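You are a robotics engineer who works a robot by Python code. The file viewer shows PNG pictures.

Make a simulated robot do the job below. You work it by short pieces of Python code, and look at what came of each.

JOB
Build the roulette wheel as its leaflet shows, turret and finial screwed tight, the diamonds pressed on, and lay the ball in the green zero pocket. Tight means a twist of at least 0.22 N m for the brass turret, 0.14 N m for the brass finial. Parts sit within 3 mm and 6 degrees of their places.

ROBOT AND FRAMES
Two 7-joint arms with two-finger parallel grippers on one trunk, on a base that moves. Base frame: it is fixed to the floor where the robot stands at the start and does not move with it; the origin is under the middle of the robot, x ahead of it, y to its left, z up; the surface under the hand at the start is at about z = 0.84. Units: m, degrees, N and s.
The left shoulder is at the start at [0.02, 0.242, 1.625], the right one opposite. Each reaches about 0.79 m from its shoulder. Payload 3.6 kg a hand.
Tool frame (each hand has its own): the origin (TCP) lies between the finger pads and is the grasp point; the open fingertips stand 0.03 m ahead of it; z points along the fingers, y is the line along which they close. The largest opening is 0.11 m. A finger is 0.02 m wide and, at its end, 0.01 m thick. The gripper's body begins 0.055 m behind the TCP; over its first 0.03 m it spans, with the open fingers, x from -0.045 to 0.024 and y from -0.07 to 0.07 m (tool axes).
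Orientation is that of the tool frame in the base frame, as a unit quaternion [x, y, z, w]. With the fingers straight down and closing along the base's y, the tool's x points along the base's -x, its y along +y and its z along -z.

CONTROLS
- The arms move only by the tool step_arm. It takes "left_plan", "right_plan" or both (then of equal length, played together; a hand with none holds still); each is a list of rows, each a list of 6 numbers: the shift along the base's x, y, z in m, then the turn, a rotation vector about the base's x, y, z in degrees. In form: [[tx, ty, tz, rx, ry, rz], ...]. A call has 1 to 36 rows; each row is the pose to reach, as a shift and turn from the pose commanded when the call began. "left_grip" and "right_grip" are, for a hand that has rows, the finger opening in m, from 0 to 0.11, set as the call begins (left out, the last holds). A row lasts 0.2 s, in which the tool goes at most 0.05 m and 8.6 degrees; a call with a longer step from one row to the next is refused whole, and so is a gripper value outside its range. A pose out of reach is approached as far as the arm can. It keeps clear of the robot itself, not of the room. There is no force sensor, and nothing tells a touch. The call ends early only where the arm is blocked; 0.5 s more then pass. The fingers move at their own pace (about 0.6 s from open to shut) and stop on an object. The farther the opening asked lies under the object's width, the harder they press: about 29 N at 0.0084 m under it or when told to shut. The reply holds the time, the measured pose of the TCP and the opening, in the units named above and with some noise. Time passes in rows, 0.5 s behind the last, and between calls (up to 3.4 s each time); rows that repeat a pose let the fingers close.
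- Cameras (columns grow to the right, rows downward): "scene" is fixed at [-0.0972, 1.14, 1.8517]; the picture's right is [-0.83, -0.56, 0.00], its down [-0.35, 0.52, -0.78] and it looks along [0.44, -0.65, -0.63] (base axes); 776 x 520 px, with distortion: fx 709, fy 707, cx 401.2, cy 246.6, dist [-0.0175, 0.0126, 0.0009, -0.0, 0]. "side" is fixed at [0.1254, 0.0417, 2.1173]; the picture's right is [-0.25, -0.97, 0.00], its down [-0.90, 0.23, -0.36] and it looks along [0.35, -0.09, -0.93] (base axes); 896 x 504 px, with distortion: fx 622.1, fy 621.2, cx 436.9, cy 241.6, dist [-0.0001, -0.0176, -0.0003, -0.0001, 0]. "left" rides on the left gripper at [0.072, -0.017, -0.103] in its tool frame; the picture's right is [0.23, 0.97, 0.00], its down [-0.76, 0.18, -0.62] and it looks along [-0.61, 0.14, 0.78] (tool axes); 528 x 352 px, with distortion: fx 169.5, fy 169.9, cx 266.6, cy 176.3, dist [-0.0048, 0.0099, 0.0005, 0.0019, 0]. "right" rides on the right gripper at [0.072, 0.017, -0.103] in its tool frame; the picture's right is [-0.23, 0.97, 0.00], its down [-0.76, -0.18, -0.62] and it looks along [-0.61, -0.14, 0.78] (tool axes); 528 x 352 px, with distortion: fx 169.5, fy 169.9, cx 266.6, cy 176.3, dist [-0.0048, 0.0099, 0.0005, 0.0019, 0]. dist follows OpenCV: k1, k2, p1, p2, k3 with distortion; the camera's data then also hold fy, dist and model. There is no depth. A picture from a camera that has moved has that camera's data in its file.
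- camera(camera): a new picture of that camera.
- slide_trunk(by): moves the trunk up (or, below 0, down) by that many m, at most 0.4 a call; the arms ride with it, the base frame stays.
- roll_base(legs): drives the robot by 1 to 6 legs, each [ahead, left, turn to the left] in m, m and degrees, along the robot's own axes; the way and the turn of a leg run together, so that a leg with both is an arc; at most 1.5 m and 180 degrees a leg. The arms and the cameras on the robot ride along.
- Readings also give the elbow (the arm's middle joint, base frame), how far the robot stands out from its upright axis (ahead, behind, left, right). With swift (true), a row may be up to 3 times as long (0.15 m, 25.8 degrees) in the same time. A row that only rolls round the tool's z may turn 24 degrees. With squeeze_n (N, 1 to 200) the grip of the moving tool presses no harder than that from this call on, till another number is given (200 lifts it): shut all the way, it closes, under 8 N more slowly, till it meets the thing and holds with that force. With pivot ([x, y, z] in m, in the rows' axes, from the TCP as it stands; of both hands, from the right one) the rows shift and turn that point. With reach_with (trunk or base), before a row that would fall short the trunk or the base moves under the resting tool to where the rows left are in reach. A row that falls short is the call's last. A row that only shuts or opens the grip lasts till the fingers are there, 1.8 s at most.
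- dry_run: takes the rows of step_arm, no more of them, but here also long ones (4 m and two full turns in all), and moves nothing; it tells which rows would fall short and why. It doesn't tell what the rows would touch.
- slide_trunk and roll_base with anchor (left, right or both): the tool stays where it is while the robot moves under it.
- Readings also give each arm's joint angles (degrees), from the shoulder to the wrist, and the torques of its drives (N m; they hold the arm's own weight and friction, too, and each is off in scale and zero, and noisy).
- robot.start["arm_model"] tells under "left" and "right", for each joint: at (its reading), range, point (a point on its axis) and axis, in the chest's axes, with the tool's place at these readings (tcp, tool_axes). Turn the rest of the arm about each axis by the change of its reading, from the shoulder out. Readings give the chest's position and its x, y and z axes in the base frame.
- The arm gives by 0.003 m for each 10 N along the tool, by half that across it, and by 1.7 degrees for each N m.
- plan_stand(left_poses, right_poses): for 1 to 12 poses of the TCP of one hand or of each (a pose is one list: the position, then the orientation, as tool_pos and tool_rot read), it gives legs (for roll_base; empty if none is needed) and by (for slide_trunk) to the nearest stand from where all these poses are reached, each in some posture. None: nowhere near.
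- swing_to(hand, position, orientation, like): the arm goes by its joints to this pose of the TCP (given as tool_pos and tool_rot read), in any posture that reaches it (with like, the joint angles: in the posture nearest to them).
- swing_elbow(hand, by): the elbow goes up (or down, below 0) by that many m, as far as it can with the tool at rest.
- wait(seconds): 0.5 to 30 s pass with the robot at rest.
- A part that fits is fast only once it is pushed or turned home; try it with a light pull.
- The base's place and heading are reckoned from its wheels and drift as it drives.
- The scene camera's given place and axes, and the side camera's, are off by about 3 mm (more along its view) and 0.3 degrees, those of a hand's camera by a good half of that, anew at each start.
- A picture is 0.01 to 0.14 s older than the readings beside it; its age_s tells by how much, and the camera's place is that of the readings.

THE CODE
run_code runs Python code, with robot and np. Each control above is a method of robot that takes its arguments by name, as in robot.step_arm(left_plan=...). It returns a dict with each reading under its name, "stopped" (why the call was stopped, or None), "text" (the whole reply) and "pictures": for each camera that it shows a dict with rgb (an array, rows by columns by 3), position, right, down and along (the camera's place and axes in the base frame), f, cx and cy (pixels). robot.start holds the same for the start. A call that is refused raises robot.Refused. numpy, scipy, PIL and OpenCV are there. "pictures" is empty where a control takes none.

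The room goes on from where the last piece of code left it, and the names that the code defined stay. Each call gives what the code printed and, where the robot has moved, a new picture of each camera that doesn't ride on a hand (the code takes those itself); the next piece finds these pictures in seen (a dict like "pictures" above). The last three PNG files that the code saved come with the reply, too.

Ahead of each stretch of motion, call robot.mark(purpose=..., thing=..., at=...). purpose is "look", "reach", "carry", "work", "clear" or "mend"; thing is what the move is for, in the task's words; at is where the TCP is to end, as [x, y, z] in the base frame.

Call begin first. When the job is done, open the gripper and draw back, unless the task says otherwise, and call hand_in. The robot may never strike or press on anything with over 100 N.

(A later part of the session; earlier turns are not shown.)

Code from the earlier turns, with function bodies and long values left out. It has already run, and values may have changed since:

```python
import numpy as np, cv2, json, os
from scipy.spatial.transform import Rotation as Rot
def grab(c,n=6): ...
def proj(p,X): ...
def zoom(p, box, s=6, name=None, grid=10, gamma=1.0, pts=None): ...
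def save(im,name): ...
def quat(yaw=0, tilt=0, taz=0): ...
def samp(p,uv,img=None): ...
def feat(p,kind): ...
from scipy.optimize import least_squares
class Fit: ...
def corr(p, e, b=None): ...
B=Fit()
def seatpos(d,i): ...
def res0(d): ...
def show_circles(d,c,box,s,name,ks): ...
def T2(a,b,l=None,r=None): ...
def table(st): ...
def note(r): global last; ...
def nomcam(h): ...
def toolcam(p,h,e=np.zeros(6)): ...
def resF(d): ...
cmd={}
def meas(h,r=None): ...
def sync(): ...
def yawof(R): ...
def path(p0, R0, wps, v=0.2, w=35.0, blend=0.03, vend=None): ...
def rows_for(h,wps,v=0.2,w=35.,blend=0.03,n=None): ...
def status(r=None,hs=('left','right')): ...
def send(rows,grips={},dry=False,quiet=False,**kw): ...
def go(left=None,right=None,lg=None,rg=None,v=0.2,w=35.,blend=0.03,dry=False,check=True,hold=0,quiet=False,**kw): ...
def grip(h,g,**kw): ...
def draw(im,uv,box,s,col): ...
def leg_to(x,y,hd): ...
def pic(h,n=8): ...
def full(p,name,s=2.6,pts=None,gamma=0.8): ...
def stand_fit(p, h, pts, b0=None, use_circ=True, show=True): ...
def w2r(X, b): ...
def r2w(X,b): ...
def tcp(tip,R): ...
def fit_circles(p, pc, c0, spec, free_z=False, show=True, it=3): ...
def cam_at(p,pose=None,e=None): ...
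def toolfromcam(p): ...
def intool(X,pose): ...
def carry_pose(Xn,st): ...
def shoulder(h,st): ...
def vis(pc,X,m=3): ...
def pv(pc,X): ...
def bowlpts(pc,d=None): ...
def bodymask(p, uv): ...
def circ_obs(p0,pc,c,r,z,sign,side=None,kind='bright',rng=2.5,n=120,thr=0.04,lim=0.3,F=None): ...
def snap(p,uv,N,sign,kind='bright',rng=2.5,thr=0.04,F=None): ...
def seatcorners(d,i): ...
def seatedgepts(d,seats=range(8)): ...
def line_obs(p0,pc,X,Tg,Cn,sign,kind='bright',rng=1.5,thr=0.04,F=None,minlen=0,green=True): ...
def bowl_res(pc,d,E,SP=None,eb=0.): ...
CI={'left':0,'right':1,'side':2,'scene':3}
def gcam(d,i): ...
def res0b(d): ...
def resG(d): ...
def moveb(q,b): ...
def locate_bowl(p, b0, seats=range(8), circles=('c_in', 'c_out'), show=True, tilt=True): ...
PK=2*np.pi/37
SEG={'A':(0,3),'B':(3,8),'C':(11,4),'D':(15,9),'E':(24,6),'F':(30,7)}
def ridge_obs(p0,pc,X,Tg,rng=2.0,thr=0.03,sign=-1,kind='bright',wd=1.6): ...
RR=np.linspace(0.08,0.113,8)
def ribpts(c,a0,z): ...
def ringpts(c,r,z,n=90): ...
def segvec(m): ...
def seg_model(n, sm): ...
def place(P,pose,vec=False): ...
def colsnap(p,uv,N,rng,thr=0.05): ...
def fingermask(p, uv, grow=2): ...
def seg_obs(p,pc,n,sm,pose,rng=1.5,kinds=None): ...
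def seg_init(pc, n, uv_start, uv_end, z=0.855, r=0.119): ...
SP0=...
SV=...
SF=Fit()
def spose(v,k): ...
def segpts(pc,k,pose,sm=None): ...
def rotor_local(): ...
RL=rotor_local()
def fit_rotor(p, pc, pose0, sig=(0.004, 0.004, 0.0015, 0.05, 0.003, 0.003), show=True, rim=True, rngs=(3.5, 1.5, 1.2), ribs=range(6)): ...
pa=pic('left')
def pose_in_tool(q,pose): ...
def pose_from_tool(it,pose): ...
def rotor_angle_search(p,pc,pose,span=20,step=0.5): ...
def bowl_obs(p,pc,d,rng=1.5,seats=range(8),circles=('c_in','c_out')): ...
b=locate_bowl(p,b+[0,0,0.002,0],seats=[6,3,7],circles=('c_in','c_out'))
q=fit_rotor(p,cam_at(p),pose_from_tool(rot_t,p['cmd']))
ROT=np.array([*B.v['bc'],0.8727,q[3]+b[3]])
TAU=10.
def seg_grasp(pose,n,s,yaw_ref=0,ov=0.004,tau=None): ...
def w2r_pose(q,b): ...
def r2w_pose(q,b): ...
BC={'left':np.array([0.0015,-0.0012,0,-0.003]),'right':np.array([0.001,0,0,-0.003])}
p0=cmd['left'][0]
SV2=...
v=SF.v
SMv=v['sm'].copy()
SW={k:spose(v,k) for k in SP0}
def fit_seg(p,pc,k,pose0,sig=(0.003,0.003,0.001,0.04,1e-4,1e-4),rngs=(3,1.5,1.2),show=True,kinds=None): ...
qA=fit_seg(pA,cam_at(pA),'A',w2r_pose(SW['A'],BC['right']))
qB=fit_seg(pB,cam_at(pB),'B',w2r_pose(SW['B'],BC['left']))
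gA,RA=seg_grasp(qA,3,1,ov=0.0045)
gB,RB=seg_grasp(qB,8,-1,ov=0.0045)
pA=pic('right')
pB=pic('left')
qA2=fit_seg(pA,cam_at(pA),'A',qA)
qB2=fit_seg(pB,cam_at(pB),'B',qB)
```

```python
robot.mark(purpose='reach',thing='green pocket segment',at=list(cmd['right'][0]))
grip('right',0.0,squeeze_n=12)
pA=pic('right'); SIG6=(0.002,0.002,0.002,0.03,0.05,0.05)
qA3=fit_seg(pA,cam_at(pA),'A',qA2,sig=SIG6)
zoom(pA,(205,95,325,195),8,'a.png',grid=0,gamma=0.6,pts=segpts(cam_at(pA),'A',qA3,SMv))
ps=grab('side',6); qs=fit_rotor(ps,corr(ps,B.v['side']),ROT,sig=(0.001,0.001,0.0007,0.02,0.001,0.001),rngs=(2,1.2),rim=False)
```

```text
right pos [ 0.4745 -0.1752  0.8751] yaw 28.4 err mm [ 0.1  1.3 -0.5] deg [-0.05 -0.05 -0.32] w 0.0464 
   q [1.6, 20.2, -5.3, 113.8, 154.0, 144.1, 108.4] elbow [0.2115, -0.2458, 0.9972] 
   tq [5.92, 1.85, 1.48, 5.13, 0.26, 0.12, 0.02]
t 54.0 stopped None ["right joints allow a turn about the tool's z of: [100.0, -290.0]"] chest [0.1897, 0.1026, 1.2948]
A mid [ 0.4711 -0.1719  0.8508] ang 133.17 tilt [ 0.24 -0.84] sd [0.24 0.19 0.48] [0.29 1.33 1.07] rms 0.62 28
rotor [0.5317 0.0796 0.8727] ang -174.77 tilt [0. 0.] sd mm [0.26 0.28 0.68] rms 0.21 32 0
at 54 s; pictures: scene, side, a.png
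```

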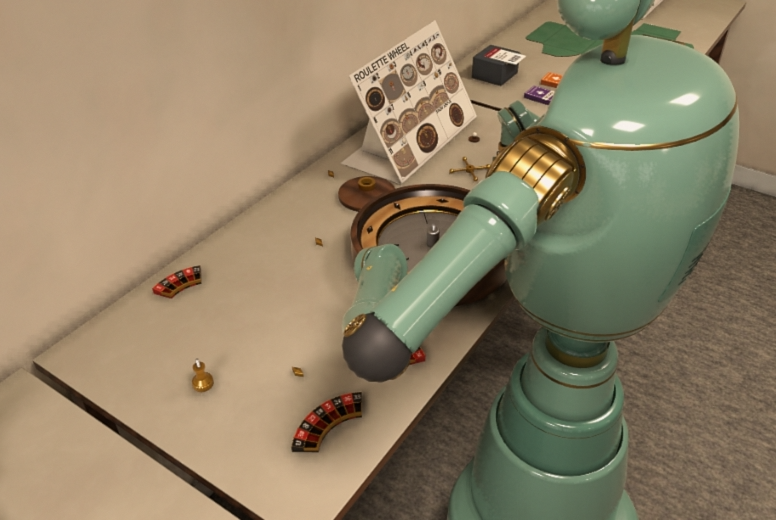

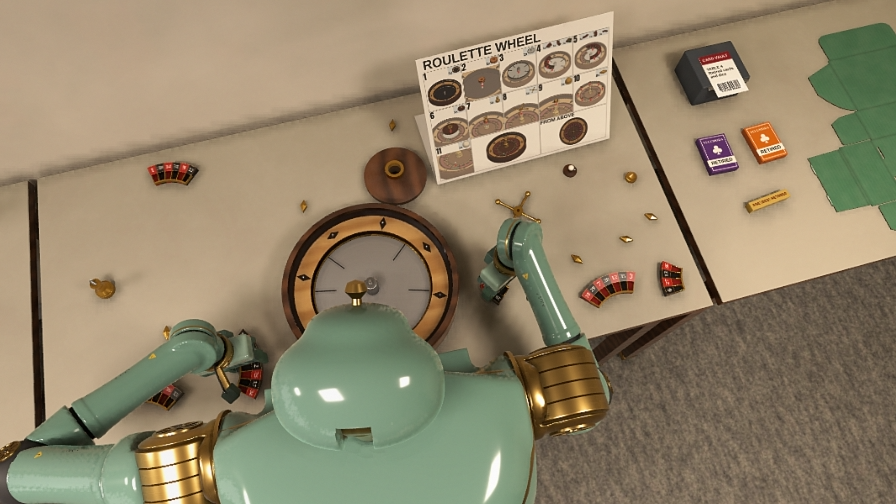

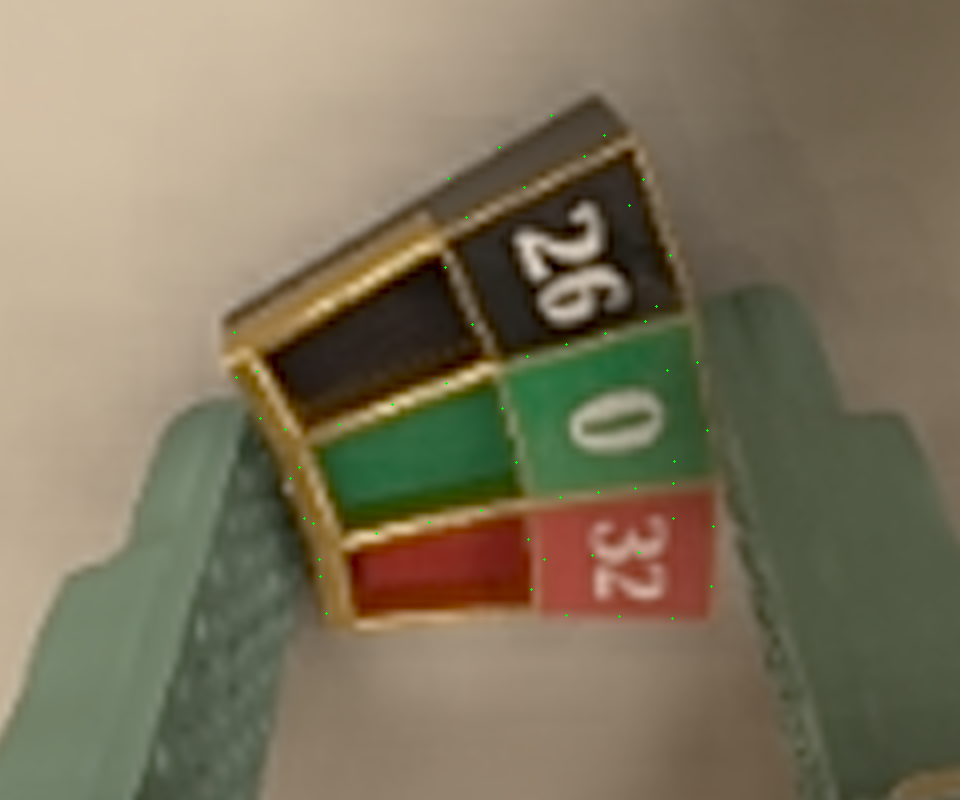

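```python
ZP=0.870
def slot(k,rot,z=ZP): return np.array([rot[0],rot[1],z,rot[3]-SEG[k][0]*PK,0,0])
def tool_for(it,q):
    R=Rot.from_rotvec([q[4],q[5],0])*Rot.from_rotvec([0,0,q[3]]); Rt=R*it[1].inv(); return q[:3]-Rt.apply(it[0]),Rt
def turn_via(R0,R1,dyaw,fr):
    # orientation a fraction fr along a turn of dyaw degrees about the vertical, blending the lean
    Ra=Rot.from_euler('z',dyaw*fr,degrees=True)*R0; Rb=Rot.from_euler('z',-dyaw*(1-fr),degrees=True)*R1
    return Rot.from_rotvec((Rb*Ra.inv()).as_rotvec()*fr)*Ra
def transfer(h,end,Rend,dyaw=None,zt=0.975,first=0.035,last_=0.02,via=None,nmid=5):
    p0,R0=cmd[h]; end=np.array(end,float)
    dy=(yawof(Rend)-yawof(R0)+180)%360-180
    if dyaw is not None: dy+=360*round((dyaw-dy)/360)
    a=np.array([p0[0],p0[1],max(zt,p0[2])]); b_=np.array([end[0],end[1],max(zt,end[2])]); W_=[]
    up=a[2]-p0[2]; dn=b_[2]-end[2]
    if up>first: W_.append((p0+[0,0,first],R0))
    f0=0.15 if up>first+0.02 else 0.0; f1=0.9 if dn>last_+0.02 else 1.0
    for t in np.linspace(0,1,nmid):
        P_=a+(b_-a)*t if via is None else (1-t)**2*a+2*t*(1-t)*np.array(via)+t*t*b_
        W_.append((P_,turn_via(R0,Rend,dy,f0+(f1-f0)*t)))
    if dn>last_: W_.append((end+[0,0,last_],Rend))
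    W_.append((end,Rend)); return W_
ROT[3]=qs[3]
qA3[4:]=0; qA3=fit_seg(pA,cam_at(pA),'A',qA2,show=False); itA=pose_in_tool(qA3,pA['cmd'])
tg,Rt=tool_for(itA,w2r_pose(slot('A',ROT,ZP+0.025),BC['right'])); print(tg,yawof(Rt))
robot.mark(purpose='carry',thing='green pocket segment',at=list(tg-[0,0,0.022]))
go(right=transfer('right',tg,Rt,zt=0.975),v=0.18,w=38,blend=0.02)
ph=pic('right',10); full(ph,'a.png',pts=segpts(cam_at(ph),'A',pose_from_tool(itA,ph['cmd']),SMv),gamma=0.7)
```

```text
[0.44127193 0.0948179  0.93177547] 80.70758651958127
right pos [0.441  0.0962 0.9306] yaw 80.8 err mm [-0.3  1.4 -1.2] deg [-0.07  0.01  0.1 ] w 0.0465 
   q [32.8, 7.2, -62.1, 108.5, 156.9, 154.1, 107.4] elbow [0.3615, -0.1618, 1.0289] 
   tq [9.58, -4.46, 2.39, 4.98, 0.16, 0.24, 0.02]
t 57.2 stopped None ["right joints allow a turn about the tool's z of: [70.0, -280.0]"] chest [0.1898, 0.1027, 1.2951]
at 57 s; pictures: scene, side, a.png
```

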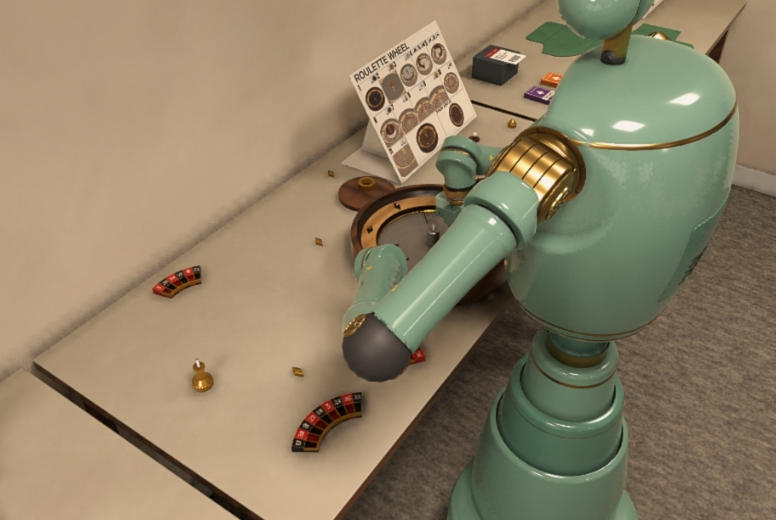

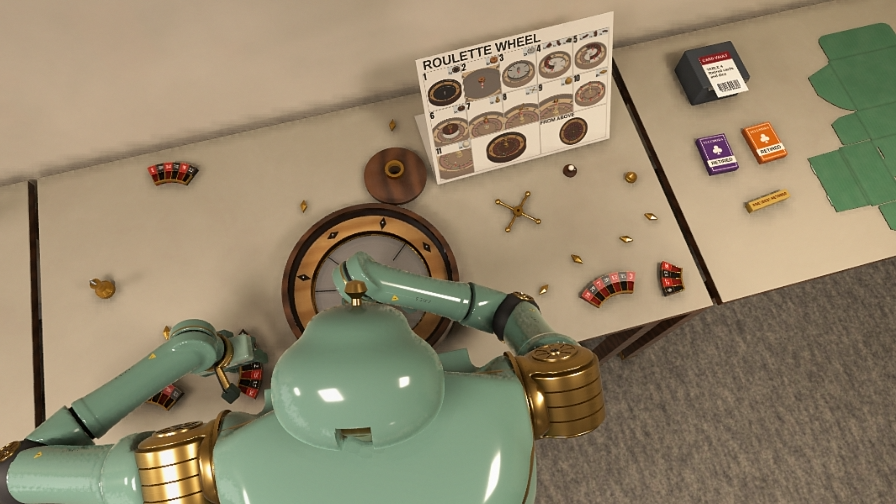

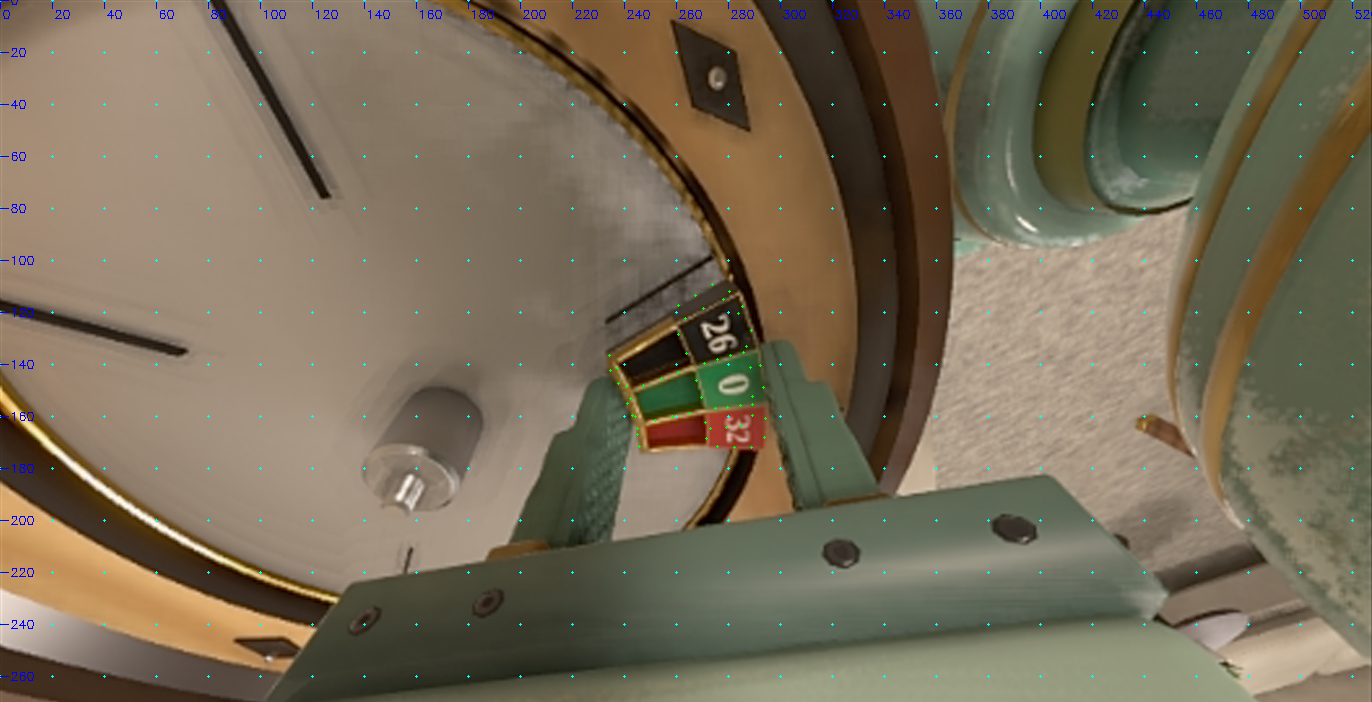

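```python
def rib_obs(p,pc,X,Tg,rng,mask=None):
    v0=vis(pc,X,8); uv=np.where(v0[:,None],proj(pc,X),10.); T=np.where(v0[:,None],proj(pc,X+Tg*0.001)-uv,1.)
    N=np.c_[T[:,1],-T[:,0]]; N/=np.linalg.norm(N,axis=1)[:,None]+1e-12
    hw=np.abs(((np.where(v0[:,None],proj(pc,X+[0,0,0.002]),0)-uv)*N).sum(1))+0.8
    s=np.arange(-12,12.01,0.1); V=samp(p,uv[:,None]+s[None,:,None]*N[:,None],feat(p,'bright')); idx=[];U=[]
    for i in np.nonzero(v0)[0]:
        v=V[i]; w=np.abs(s)<=rng; j=np.nonzero(w)[0][v[w].argmin()]; k=int((2*hw[i]+2)/0.1)
        L=v[max(0,j-k):j+1].max(); R=v[j:j+k+1].max()
        if min(L,R)-v[j]<0.08 or min(L,R)<0.6*max(L,R): continue
        a=j
        while a>0 and v[a]<(L+v[j])/2: a-=1
        b=j
        while b<len(s)-1 and v[b]<(R+v[j])/2: b+=1
        if (b-a)*0.1>2*hw[i]+2.5: continue
        idx.append(i); U.append(uv[i]+(s[a]+s[b])/2*N[i])
    idx=np.array(idx,int); U=np.array(U).reshape(-1,2); ok=bodymask(p,U)&fingermask(p,U,4)
    if mask is not None: ok&=mask(U)
    return idx[ok],U[ok],N[idx[ok]]
def hullmask(pts2d,grow=3):
    m=np.zeros((520,896),np.uint8)
    for q in pts2d:
        if len(q)>2: cv2.fillConvexPoly(m,cv2.convexHull(np.round(q).astype(np.int32)),1)
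    m=cv2.dilate(m,np.ones((2*grow+1,)*2,np.uint8))
    def f(uv):
        u=np.clip(np.round(uv).astype(int),0,[895,519]); return m[u[:,1],u[:,0]]==0
    return f
def seg_hulls(pc,k,q):
    ri,rm,ro,hi,hm,ho,gap=SMv; out=[]
    for j in range(SEG[k][1]):
        P=np.array([[r*np.cos(a),r*np.sin(a),z] for a in(-j*PK,-(j+1)*PK) for r,z in[(ri,0),(ri,hi),(ro,0),(ro,ho)]]); X=place(P,q)
        if (((X-pc['position'])@pc['along'])>0.02).all() and vis(pc,X,-150).any(): out.append(proj(pc,X).clip(-2000,2000))
    return out
def locate_wheel(p,b0,ang0,held=None,placed='',ribs=range(6),seats=range(8),show=True,circles=('c_in','c_out'),first=3.5,asig=0.03):
    d=B.v; F=Fit(); F.add('b',b0,[0.003,0.003,0.002,0.005]); F.add('t',[0,0],0.003); F.add('a',[ang0],asig); F.add('rc',[0,0,0],[0.0004,0.0004,0.0005]); SP=seatedgepts(d)[0]; X,T,_,_=RL
    for k in placed: F.add(k,[0,0,0,0],[0.0008,0.0008,0.0005,0.008])
    def cam(v):
        pos,R=p['cmd']; return moveb(cam_at(p,(pos,Rot.from_rotvec([*v['t'],0])*R)),v['b'])
    def rp(v): return np.array([ROT[0]+v['rc'][0],ROT[1]+v['rc'][1],ROT[2]+v['rc'][2],v['a'][0]])
    def sq(v,k):
        q=slot(k,rp(v),ZP+v['rc'][2]); n=SEG[k][1]; m=np.array([0.096*np.cos(n*PK/2),-0.096*np.sin(n*PK/2),0]); M=place(m,q)+v[k][:3]; q[3]+=v[k][3]; q[:3]=M-place(m,q,True); return q
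    hh=[] if held is None else (seg_hulls(cam_at(p),*held) if isinstance(held,tuple) else held)
    mk=hullmask(hh); SPm={k:seg_model(SEG[k][1],SMv)[0] for k in placed}
    for it in range(3):
        pc=cam(F.v); rg=first if it==0 else 1.5
        mk2=hullmask(hh+[x for k in placed for x in seg_hulls(pc,k,sq(F.v,k))],2)
        E=[]
        for k,t,uv,N in bowl_obs(p,pc,d,rng=rg,seats=seats,circles=circles):
            m=(mk2 if k=='c_in' else mk)(uv) if len(t) else np.zeros(0,bool); E.append((k,t[m],uv[m],N[m]))
        i,uv,N=rib_obs(p,pc,place(X,rp(F.v)),place(T,rp(F.v),True),rg+1,mk2); m=np.isin(i//len(RR),list(ribs)); i,uv,N=i[m],uv[m],N[m]
        SE=[]
        for k in placed:
            j,u2,N2=seg_obs(p,pc,SEG[k][1],SMv,sq(F.v,k),rng=min(rg,2.5),kinds=['col','fret','mid']); m=mk(u2) if len(j) else np.zeros(0,bool); SE.append((k,j[m],u2[m],N2[m]))
        def res(v):
            pc=cam(v); return bowl_res(pc,d,E,SP,d['eb'][CI[p['name']]])+[((proj(pc,place(X[i],rp(v)))-uv)*N).sum(1)/0.5]+[((proj(pc,place(SPm[k][j],sq(v,k)))-u2)*N2).sum(1)/0.5 for k,j,u2,N2 in SE if len(j)]
        F.solve(res,nfev=10)
    v=F.v; p['b']=v['b']; p['cam']=cam(v); p['t2']=v['t']; p['rot']=rp(v); p['sq']={k:sq(v,k) for k in placed}
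    if show:
        print('b mm',(v['b']*1000).round(2),'sd',(F.sd['b']*1000).round(2),'tilt',np.degrees(v['t']).round(2),'rotor %.2f+-%.2f'%(np.degrees(v['a'][0]),np.degrees(F.sd['a'][0])),'rc',(v['rc']*1000).round(2),'rms %.2f'%F.rms,[len(e[1]) for e in E],'rib',len(i))
        for k,j,_,_ in SE:
            if len(j)>4: print('   ',k,'off mm',(v[k][:3]*1000).round(2),'deg %.2f'%np.degrees(v[k][3]),len(j))
    return v['b'],rp(v)
def world2cmd_pose(p,q):
    # pose in the world -> pose in the commanded frame of picture p (incl. the small tilt about the TCP)
    q=w2r_pose(np.r_[q,[0,0][:6-len(q)]],p['b']); Tt=Rot.from_rotvec([*p['t2'],0]).inv(); c=p['cmd'][0]
    q[:3]=c+Tt.apply(q[:3]-c); q[4:]-=p['t2']; return q
qh=fit_seg(ph,cam_at(ph),'A',pose_from_tool(itA,ph['cmd']),sig=(0.001,0.001,0.001,0.02,0.01,0.01)); print(pose_from_tool(itA,ph['cmd']),qh)
b,rq=locate_wheel(ph,BC['right']+[0,0.001,-0.001,0],ROT[3],held=('A',qh))
itA2=pose_in_tool(qh,ph['cmd'])
for it_ in (itA,itA2):
    tg,Rt=tool_for(it_,world2cmd_pose(ph,slot('A',rq,ZP+0.005))); print((tg-cmd['right'][0]).round(4),np.degrees((Rt*cmd['right'][1].inv()).as_rotvec()).round(2))
full(ph,'a.png',pts=np.vstack([pv(ph['cam'],place(RL[0],rq)),bowlpts(ph['cam'])]),gamma=0.7)
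```

```text
A mid [0.4351 0.0953 0.9064] ang -175.80 tilt [0.63 0.14] sd [0.1  0.25 0.45] [0.31 0.45 0.55] rms 1.15 26
[ 0.53033904  0.07978969  0.895      -3.04726704  0.          0.        ] [ 5.29505487e-01  7.81260589e-02  8.94013295e-01 -3.06822685e+00
  1.09455813e-02  2.50972068e-03]
b mm [ 1.08  0.01 -0.28  4.87] sd [0.18 0.27 0.28 1.97] tilt [-0.04  0.04] rotor -174.59+-0.15 rc [ 0.19 -0.08  0.14] rms 0.43 [32, 22, 18] rib 23
[ 0.0002  0.0004 -0.0197] [ 0.04 -0.04 -0.27]
[ 0.0006  0.0006 -0.0191] [-0.59 -0.19  0.93]
at 57 s; pictures: a.png
```

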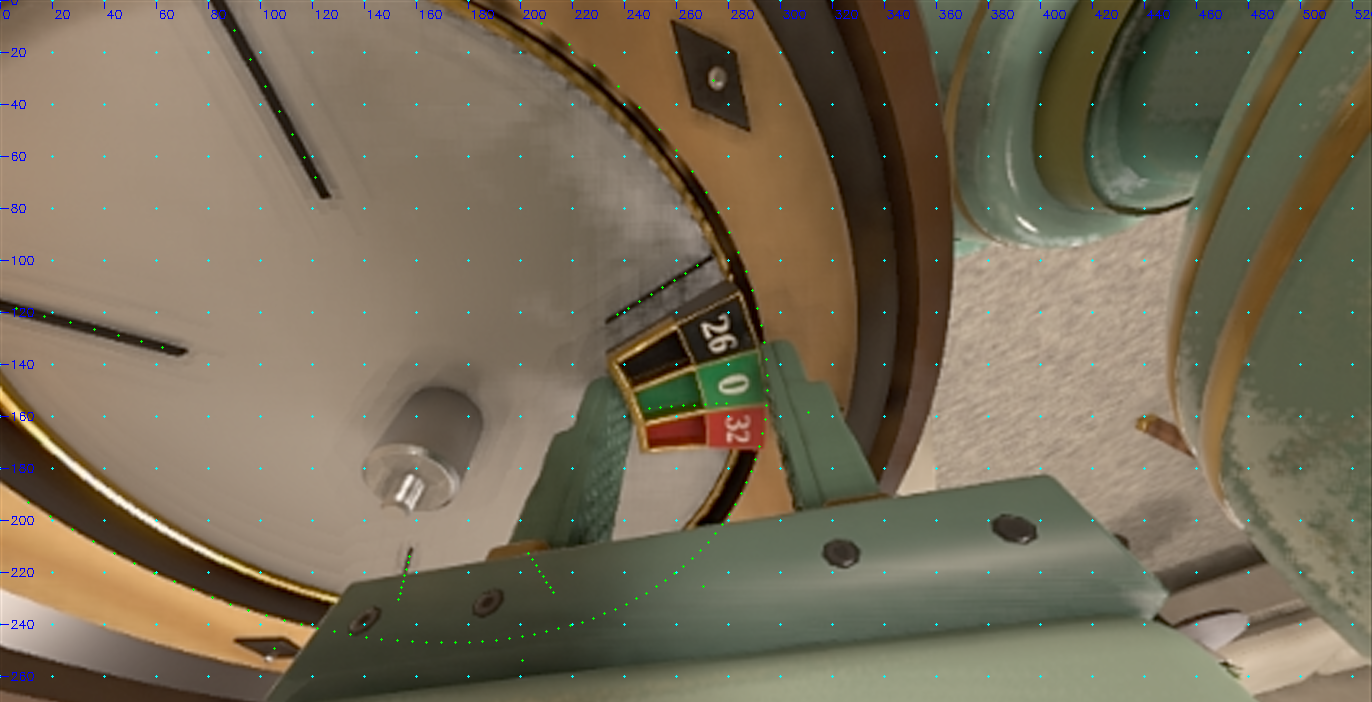

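```python
def flow_cmp(p1,p2,box,name,s=8):
    a=zoom(p1,box,s,grid=5,gamma=0.6); b_=zoom(p2,box,s,grid=5,gamma=0.6); save(np.hstack([a,b_]),name)
flow_cmp(pA,ph,(222,100,307,180),'a.png')
def ecc(p1,p2,mask):
    g1=p1['rgbf'].mean(-1).astype(np.float32); g2=p2['rgbf'].mean(-1).astype(np.float32)
    g1=g1-cv2.GaussianBlur(g1,(0,0),3); g2=g2-cv2.GaussianBlur(g2,(0,0),3)
    Wm=np.eye(2,3,dtype=np.float32); cc,Wm=cv2.findTransformECC(g1,g2,Wm,cv2.MOTION_AFFINE,(3,100,1e-6),mask,1); return cc,Wm
m=np.zeros((352,528),np.uint8); cv2.fillConvexPoly(m,np.array([[239,141],[280,117],[288,140],[289,169],[250,170]]),1)
cc,Wm=ecc(pA,ph,m); print(cc,Wm)
for u in [(240,140),(281,116),(290,170),(249,170)]: print(u,(Wm@np.array([*u,1])-u).round(2))
```

```text
0.9671211019404556 [[ 0.9957301   0.00140467  1.0638586 ]
 [-0.00311495  0.9991633   1.1037999 ]]
(240, 140) [0.24 0.24]
(281, 116) [0.03 0.13]
(290, 170) [0.06 0.06]
(249, 170) [0.24 0.19]
at 57 s; pictures: a.png
```

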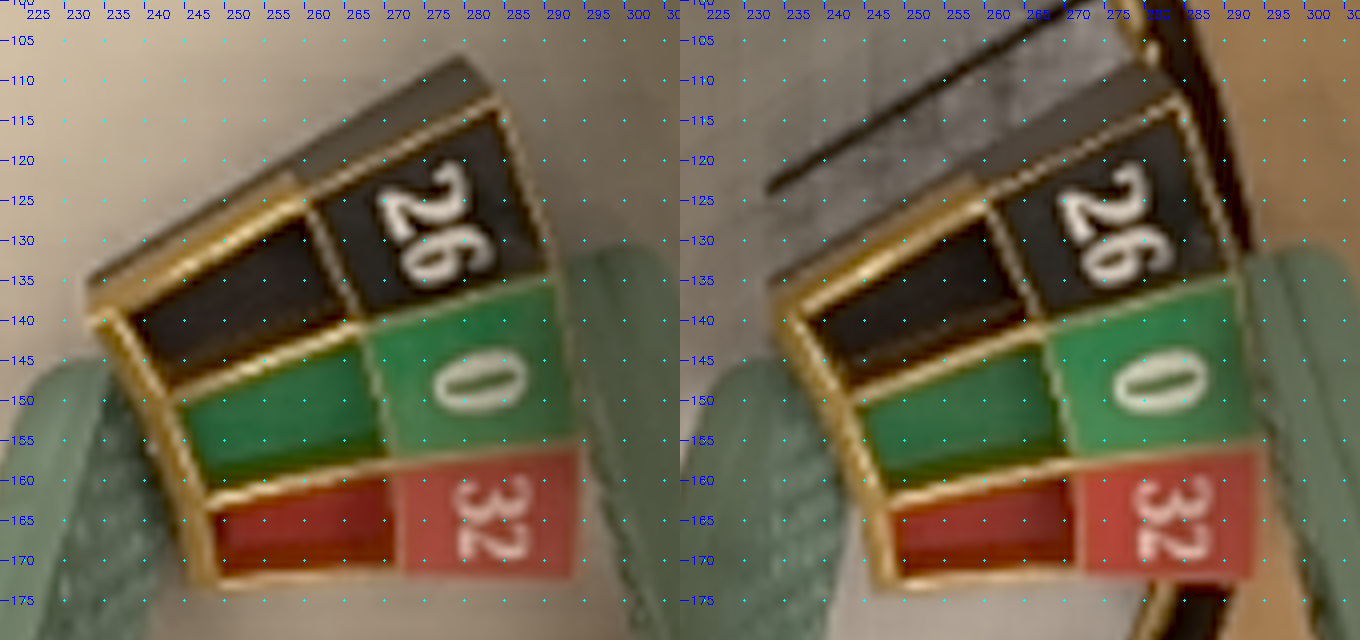

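```python
def moved_in_hand(p1,p2,k,q1):
    hs=seg_hulls(cam_at(p1),k,q1); m=np.zeros((352,528),np.uint8)
    for q_ in hs: cv2.fillConvexPoly(m,cv2.convexHull(np.round(q_).astype(np.int32)),1)
    m=cv2.erode(m,np.ones((5,5),np.uint8)); vv,uu=np.mgrid[:352,:528]; m&=bodymask(p1,np.stack([uu,vv+3],-1)).astype(np.uint8)
    cc,Wm=ecc(p1,p2,m); U=np.c_[uu[m>0],vv[m>0],np.ones(m.sum())]; D=U@Wm.T-U[:,:2]
    print('in hand: cc %.2f mean px'%cc,D.mean(0).round(2),'max',np.abs(D).max().round(2)); return np.abs(D).max()
tg,Rt=tool_for(itA,world2cmd_pose(ph,slot('A',rq,ZP+0.003)))
go(right=[(tg+[0,0,0.01],Rt),(tg,Rt)],v=0.03,blend=0.003)
p=pic('right',8); qh=pose_from_tool(itA,p['cmd']); moved_in_hand(pA,p,'A',qA3)
b,rq=locate_wheel(p,b,rq[3],held=('A',qh))
tg,Rt=tool_for(itA,world2cmd_pose(p,slot('A',rq,ZP))); print('to go',((tg-cmd['right'][0])*1000).round(2),np.degrees((Rt*cmd['right'][1].inv()).as_rotvec()).round(2))
zoom(p,(210,85,330,195),9,'a.png',gamma=0.6)
```

```text
right pos [0.4411 0.0966 0.9112] yaw 80.5 err mm [-0.4  1.4  1.1] deg [-0.11  0.39  0.04] w 0.0465 
   q [29.6, 6.3, -60.5, 105.7, 155.8, 150.7, 106.6] elbow [0.3457, -0.1587, 1.0162] 
   tq [8.22, -4.9, 1.42, 3.45, 0.01, -0.14, -0.02]
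t 58.6 stopped None ["right joints allow a turn about the tool's z of: [80.0, -280.0]"] chest [0.1896, 0.1025, 1.2952]
in hand: cc 0.93 mean px [0.1 0.2] max 0.49
b mm [1.5  0.46 2.08 3.33] sd [0.16 0.25 0.26 1.81] tilt [-0.14  0.32] rotor -174.42+-0.32 rc [-0.02  0.3   0.16] rms 0.50 [25, 23, 17] rib 10
to go [-0.69 -0.48 -5.36] [ 0.1  -0.28  0.26]
at 59 s; pictures: scene, side, a.png
```

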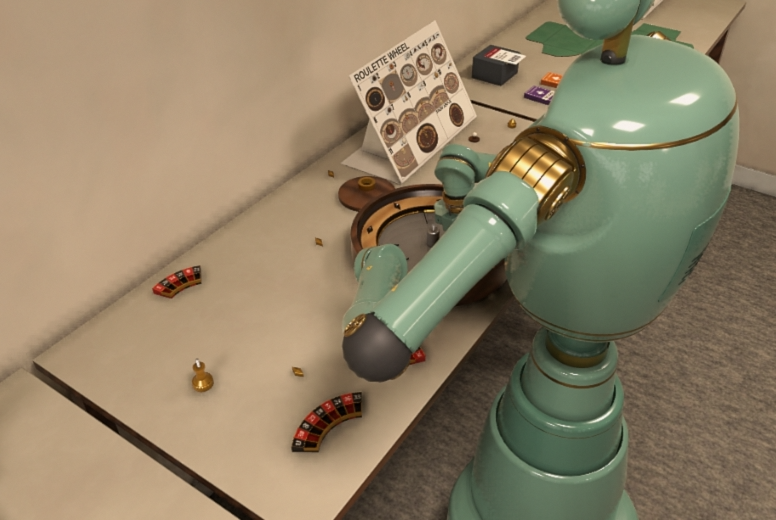

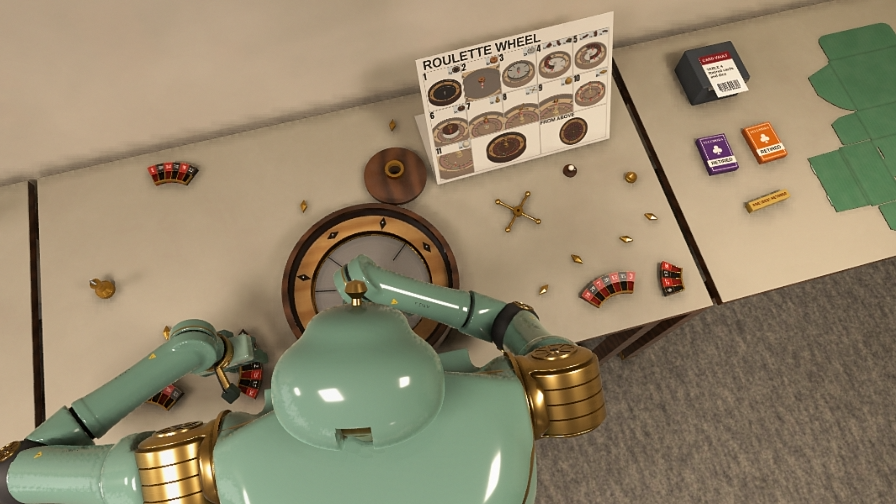

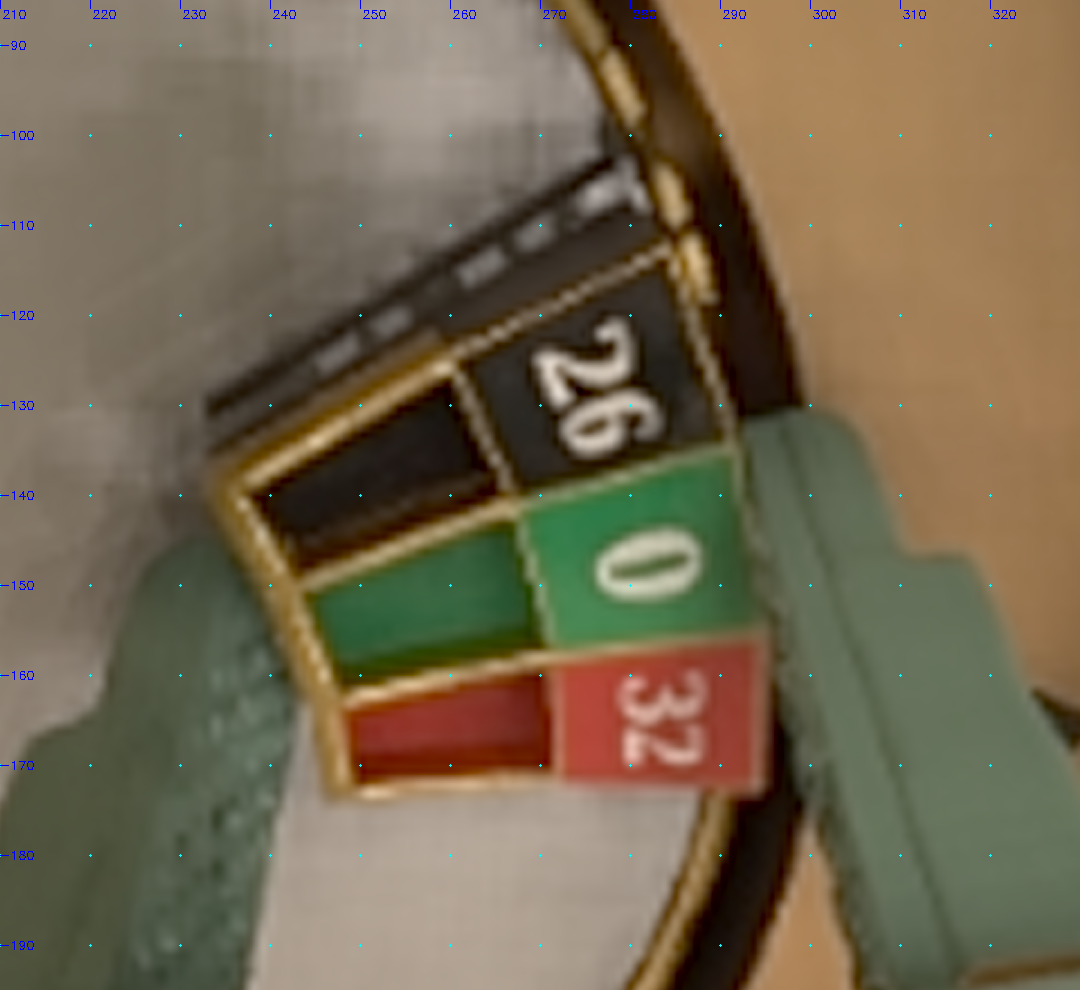

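```python
robot.mark(purpose='clear',thing='green pocket segment',at=list(cmd['right'][0]+[0,0,0.05]))
send({'right':[[-0.0005,-0.0004,0.0012,0,0,0]]},{'right':0.055})
p=pic('right',8); b,rq=locate_wheel(p,b,rq[3],placed='A')
qn=fit_seg(p,p['cam'],'A',slot('A',rq),sig=(0.002,0.002,0.003,0.03,0.01,0.01))
print('slot mid',place(np.array([0.096*np.cos(1.5*PK),-0.096*np.sin(1.5*PK),0.012]),slot('A',rq)).round(4))
zoom(p,(210,85,330,195),9,'a.png',gamma=0.6,pts=segpts(p['cam'],'A',slot('A',rq),SMv))
```

```text
right pos [0.4411 0.0967 0.9114] yaw 80.4 err mm [0.1 1.9 0.1] deg [ 0.22  0.52 -0.06] w 0.0555 
   q [29.4, 6.4, -60.3, 105.9, 155.8, 150.5, 106.5] elbow [0.348, -0.1575, 1.0189] 
   tq [8.36, -4.23, 1.62, 4.46, -0.07, -0.16, 0.03]
t 59.2 stopped None ["right joints allow a turn about the tool's z of: [80.0, -280.0]"] chest [0.1896, 0.1026, 1.2951]
b mm [1.99 1.09 1.01 4.77] sd [0.17 0.25 0.27 1.9 ] tilt [-0.01  0.35] rotor -174.31+-0.25 rc [0.02 0.32 0.14] rms 0.46 [29, 20, 16] rib 9
    A off mm [ 0.16  0.14 -0.01] deg 0.06 13
A mid [0.4365 0.0937 0.885 ] ang -173.88 tilt [0.01 0.21] sd [0.09 0.33 0.55] [0.31 0.48 0.55] rms 0.90 25
slot mid [0.4365 0.095  0.882 ]
at 59 s; pictures: scene, side, a.png
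```

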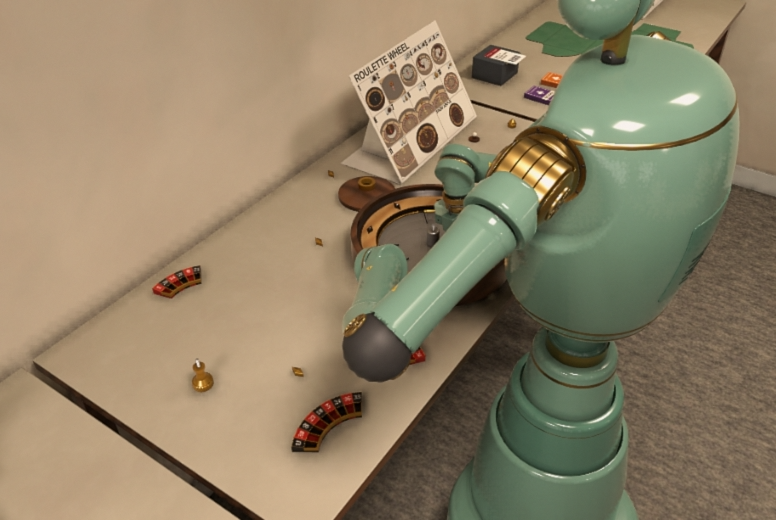

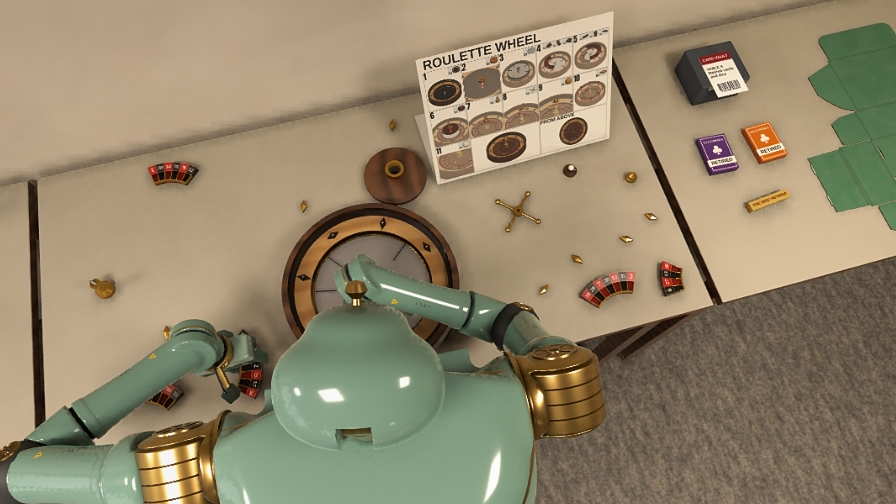

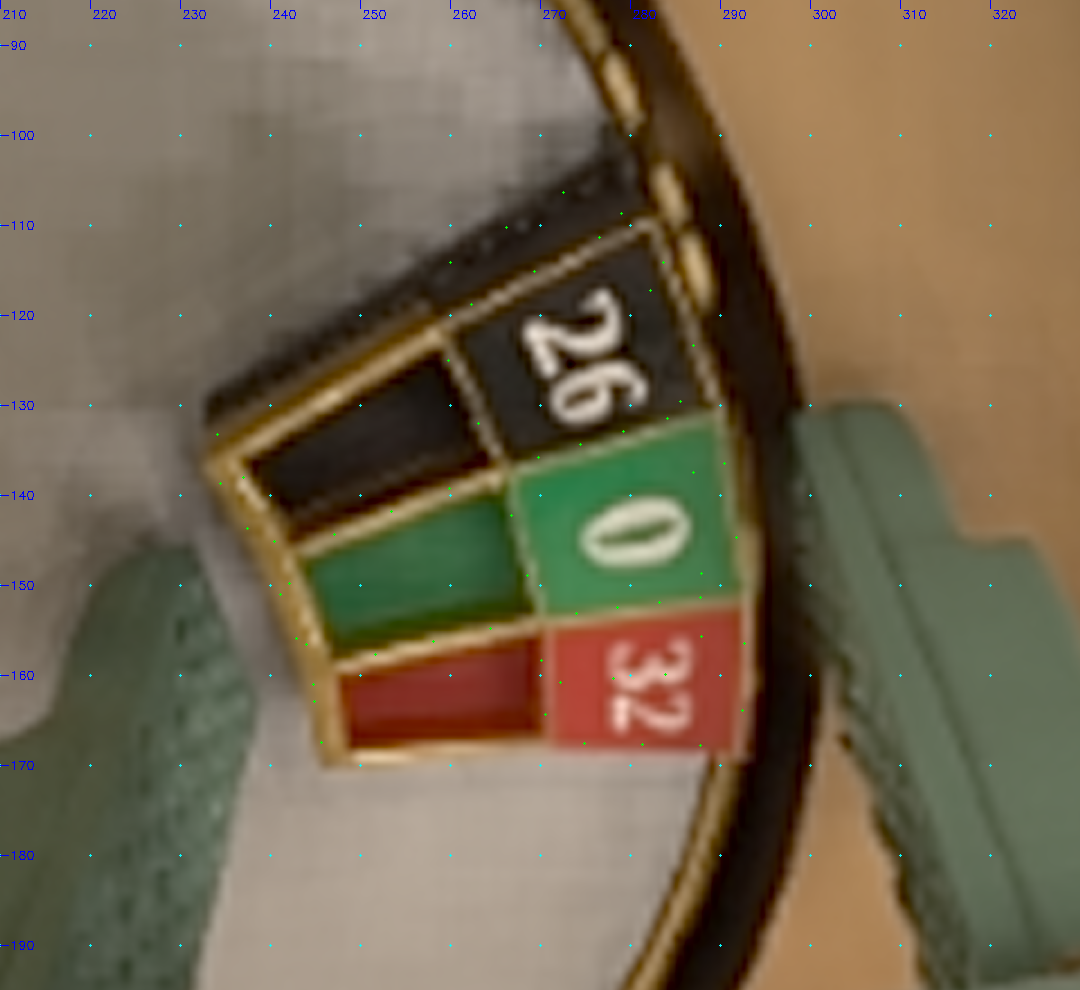

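```python
def track(p1,p2,k,q1,q2_guess,sig=(0.004,0.004,0.008,0.05,0.05,0.05),show=True):
    # photometric tracking of the segment's top between two pictures (poses in each picture's commanded frame)
    ri,rm,ro,hi,hm,ho,gap=SMv; n=SEG[k][1]
    rr,aa=np.meshgrid(np.arange(rm-0.001,ro-0.001,0.0007),-np.arange(0.03,n*PK-0.03,0.007)); zz=hm+(rr-rm)/(ro-rm)*(ho-hm)
    P=np.stack([rr*np.cos(aa),rr*np.sin(aa),zz],-1).reshape(-1,3)
    fr=[[r*np.cos(-j*PK)-t*np.sin(-j*PK),r*np.sin(-j*PK)+t*np.cos(-j*PK),hi] for j in range(1,n) for r in np.arange(ri+0.003,rm,0.0007) for t in (-0.0014,-0.0007,0,0.0007,0.0014)]
    P=np.vstack([P,fr]); c1,c2=cam_at(p1),cam_at(p2); ok=np.ones(len(P),bool)
    for p_,c_,q_ in[(p1,c1,q1),(p2,c2,q2_guess)]:
        X=place(P,q_); uv=proj(c_,X).clip(0,527); ok&=vis(c_,X,8)&bodymask(p_,uv+[0,5])
    P=P[ok]; m=P.mean(0); q0=np.r_[q2_guess,[0,0][:6-len(q2_guess)]]; x0=np.r_[place(m,q0),q0[3:]]; x=x0.copy()
    def pose(x): return np.r_[x[:3]-place(m,x,True),x[3:]]
    from scipy.ndimage import map_coordinates as mc
    for sg in (2.0,0.7):
        G=[]
        for p_ in(p1,p2):
            g=np.log(p_['rgbf'][...,:2].mean(-1)+25); G.append(cv2.GaussianBlur(g,(0,0),sg)-cv2.GaussianBlur(g,(0,0),sg+2.5))
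        def s(g,uv): return mc(g,[uv[:,1],uv[:,0]],order=1,mode='nearest')
        a=s(G[0],proj(c1,place(P,q1))); a=(a-a.mean())/a.std()
        def f(x):
            b_=s(G[1],proj(c2,place(P,pose(x)))); b_=(b_-b_.mean())/b_.std(); return np.r_[(a-b_)/0.6,(x-x0)/np.array(sig)]
        o=least_squares(f,x,x_scale=np.array(sig),diff_step=None,loss='soft_l1'); x=o.x
    if show: print('track',k,'shift from guess mm',((x-x0)[:3]*1000).round(2),'deg',np.degrees(x-x0)[3:].round(2),'rms %.2f'%(np.sqrt(np.mean(o.fun**2))*.6),len(P))
    return pose(x)
qt=track(pA,p,'A',qA3,world2cmd_pose(p,slot('A',rq)))
_=track(pA,ph,'A',qA3,pose_from_tool(itA,ph['cmd']))
```

```text
track A shift from guess mm [ 0.21  0.55 -0.37] deg [-0.35 -0.14 -0.7 ] rms 0.25 2185
track A shift from guess mm [-0.08  0.48 -0.64] deg [ 0.15  0.46 -0.25] rms 0.18 2185
at 59 s; pictures: none, as the robot has not moved
```

```python
ROT[3]=rq[3]-0.003
robot.mark(purpose='reach',thing='8-pocket segment',at=list(cmd['left'][0]))
grip('left',0.0,squeeze_n=14)
pB=pic('left'); qB3=fit_seg(pB,cam_at(pB),'B',qB2); itB=pose_in_tool(qB3,pB['cmd'])
tg,Rt=tool_for(itB,w2r_pose(slot('B',ROT,ZP+0.025),BC['left'])); print(tg,yawof(Rt))
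BC['right']=np.array([0.001,0.0005,0,-0.003])
gC,RC=seg_grasp(w2r_pose(SW['C'],BC['right']),4,-1,ov=0.0045); print(gC,yawof(RC))
robot.mark(purpose='carry',thing='8-pocket segment',at=list(tg-[0,0,0.02]))
go(left=transfer('left',tg,Rt,dyaw=-153,zt=0.975),right=transfer('right',gC+[0,0,0.035],RC,zt=0.98,via=[0.5,-0.22,0.98]),v=0.19,w=40,blend=0.02,rg=0.057)
ph=pic('left',10); pC=pic('right')
full(ph,'a.png',pts=segpts(cam_at(ph),'B',pose_from_tool(itB,ph['cmd']),SMv),gamma=0.7)
full(pC,'b.png',pts=segpts(cam_at(pC),'C',w2r_pose(SW['C'],BC['right']),SMv),gamma=0.7)
```

```text
left pos [0.4445 0.3609 0.8756] yaw 0.7 err mm [-1.8 -0.7 -0.7] deg [ 0.02 -0.17  0.06] w 0.0474 
   q [20.4, 67.1, -58.5, 126.0, 74.1, -77.6, 80.7] elbow [0.289, 0.6174, 1.1575] 
   tq [5.25, 6.76, 4.24, 3.41, 0.0, 0.09, 0.19]
t 60.2 stopped None ["left joints allow a turn about the tool's z of: [250.0, -90.0]"] chest [0.1896, 0.1026, 1.2951]
B mid [0.4472 0.356  0.8516] ang -50.80 tilt [ 0. -0.] sd [0.1  0.06 0.2 ] [0.09 0.01 0.01] rms 1.08 79
[0.48876081 0.16156382 0.93165663] -152.05474458140273
[ 0.3975846  -0.54781372  0.87599823] 164.53685251961502
left pos [0.4888 0.1614 0.9317] yaw -152.0 err mm [ 0.  -0.2  0. ] deg [-0.23  0.17  0.07] w 0.0474 
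   q [50.7, 20.7, -76.3, 110.0, 107.9, -138.8, -14.3] elbow [0.4488, 0.418, 1.0911] 
   tq [9.71, -1.07, 5.54, 3.89, -0.02, 0.07, 0.14]
right pos [ 0.3969 -0.5468  0.9106] yaw 164.4 err mm [-0.7  1.  -0.4] deg [ 0.07 -0.03 -0.11] w 0.0576 
   q [8.0, 36.4, 48.6, 73.1, 153.9, 141.3, -90.2] elbow [0.226, -0.3438, 1.0571] 
   tq [5.29, 11.79, 1.35, 5.43, 0.12, 0.08, 0.0]
t 65.3 stopped None ["left joints allow a turn about the tool's z of: [170.0, -190.0]", "right joints allow a turn about the tool's z of: [290.0, -90.0]"] chest [0.1907, 0.1029, 1.2935]
at 65 s; pictures: scene, side, a.png, b.png
```

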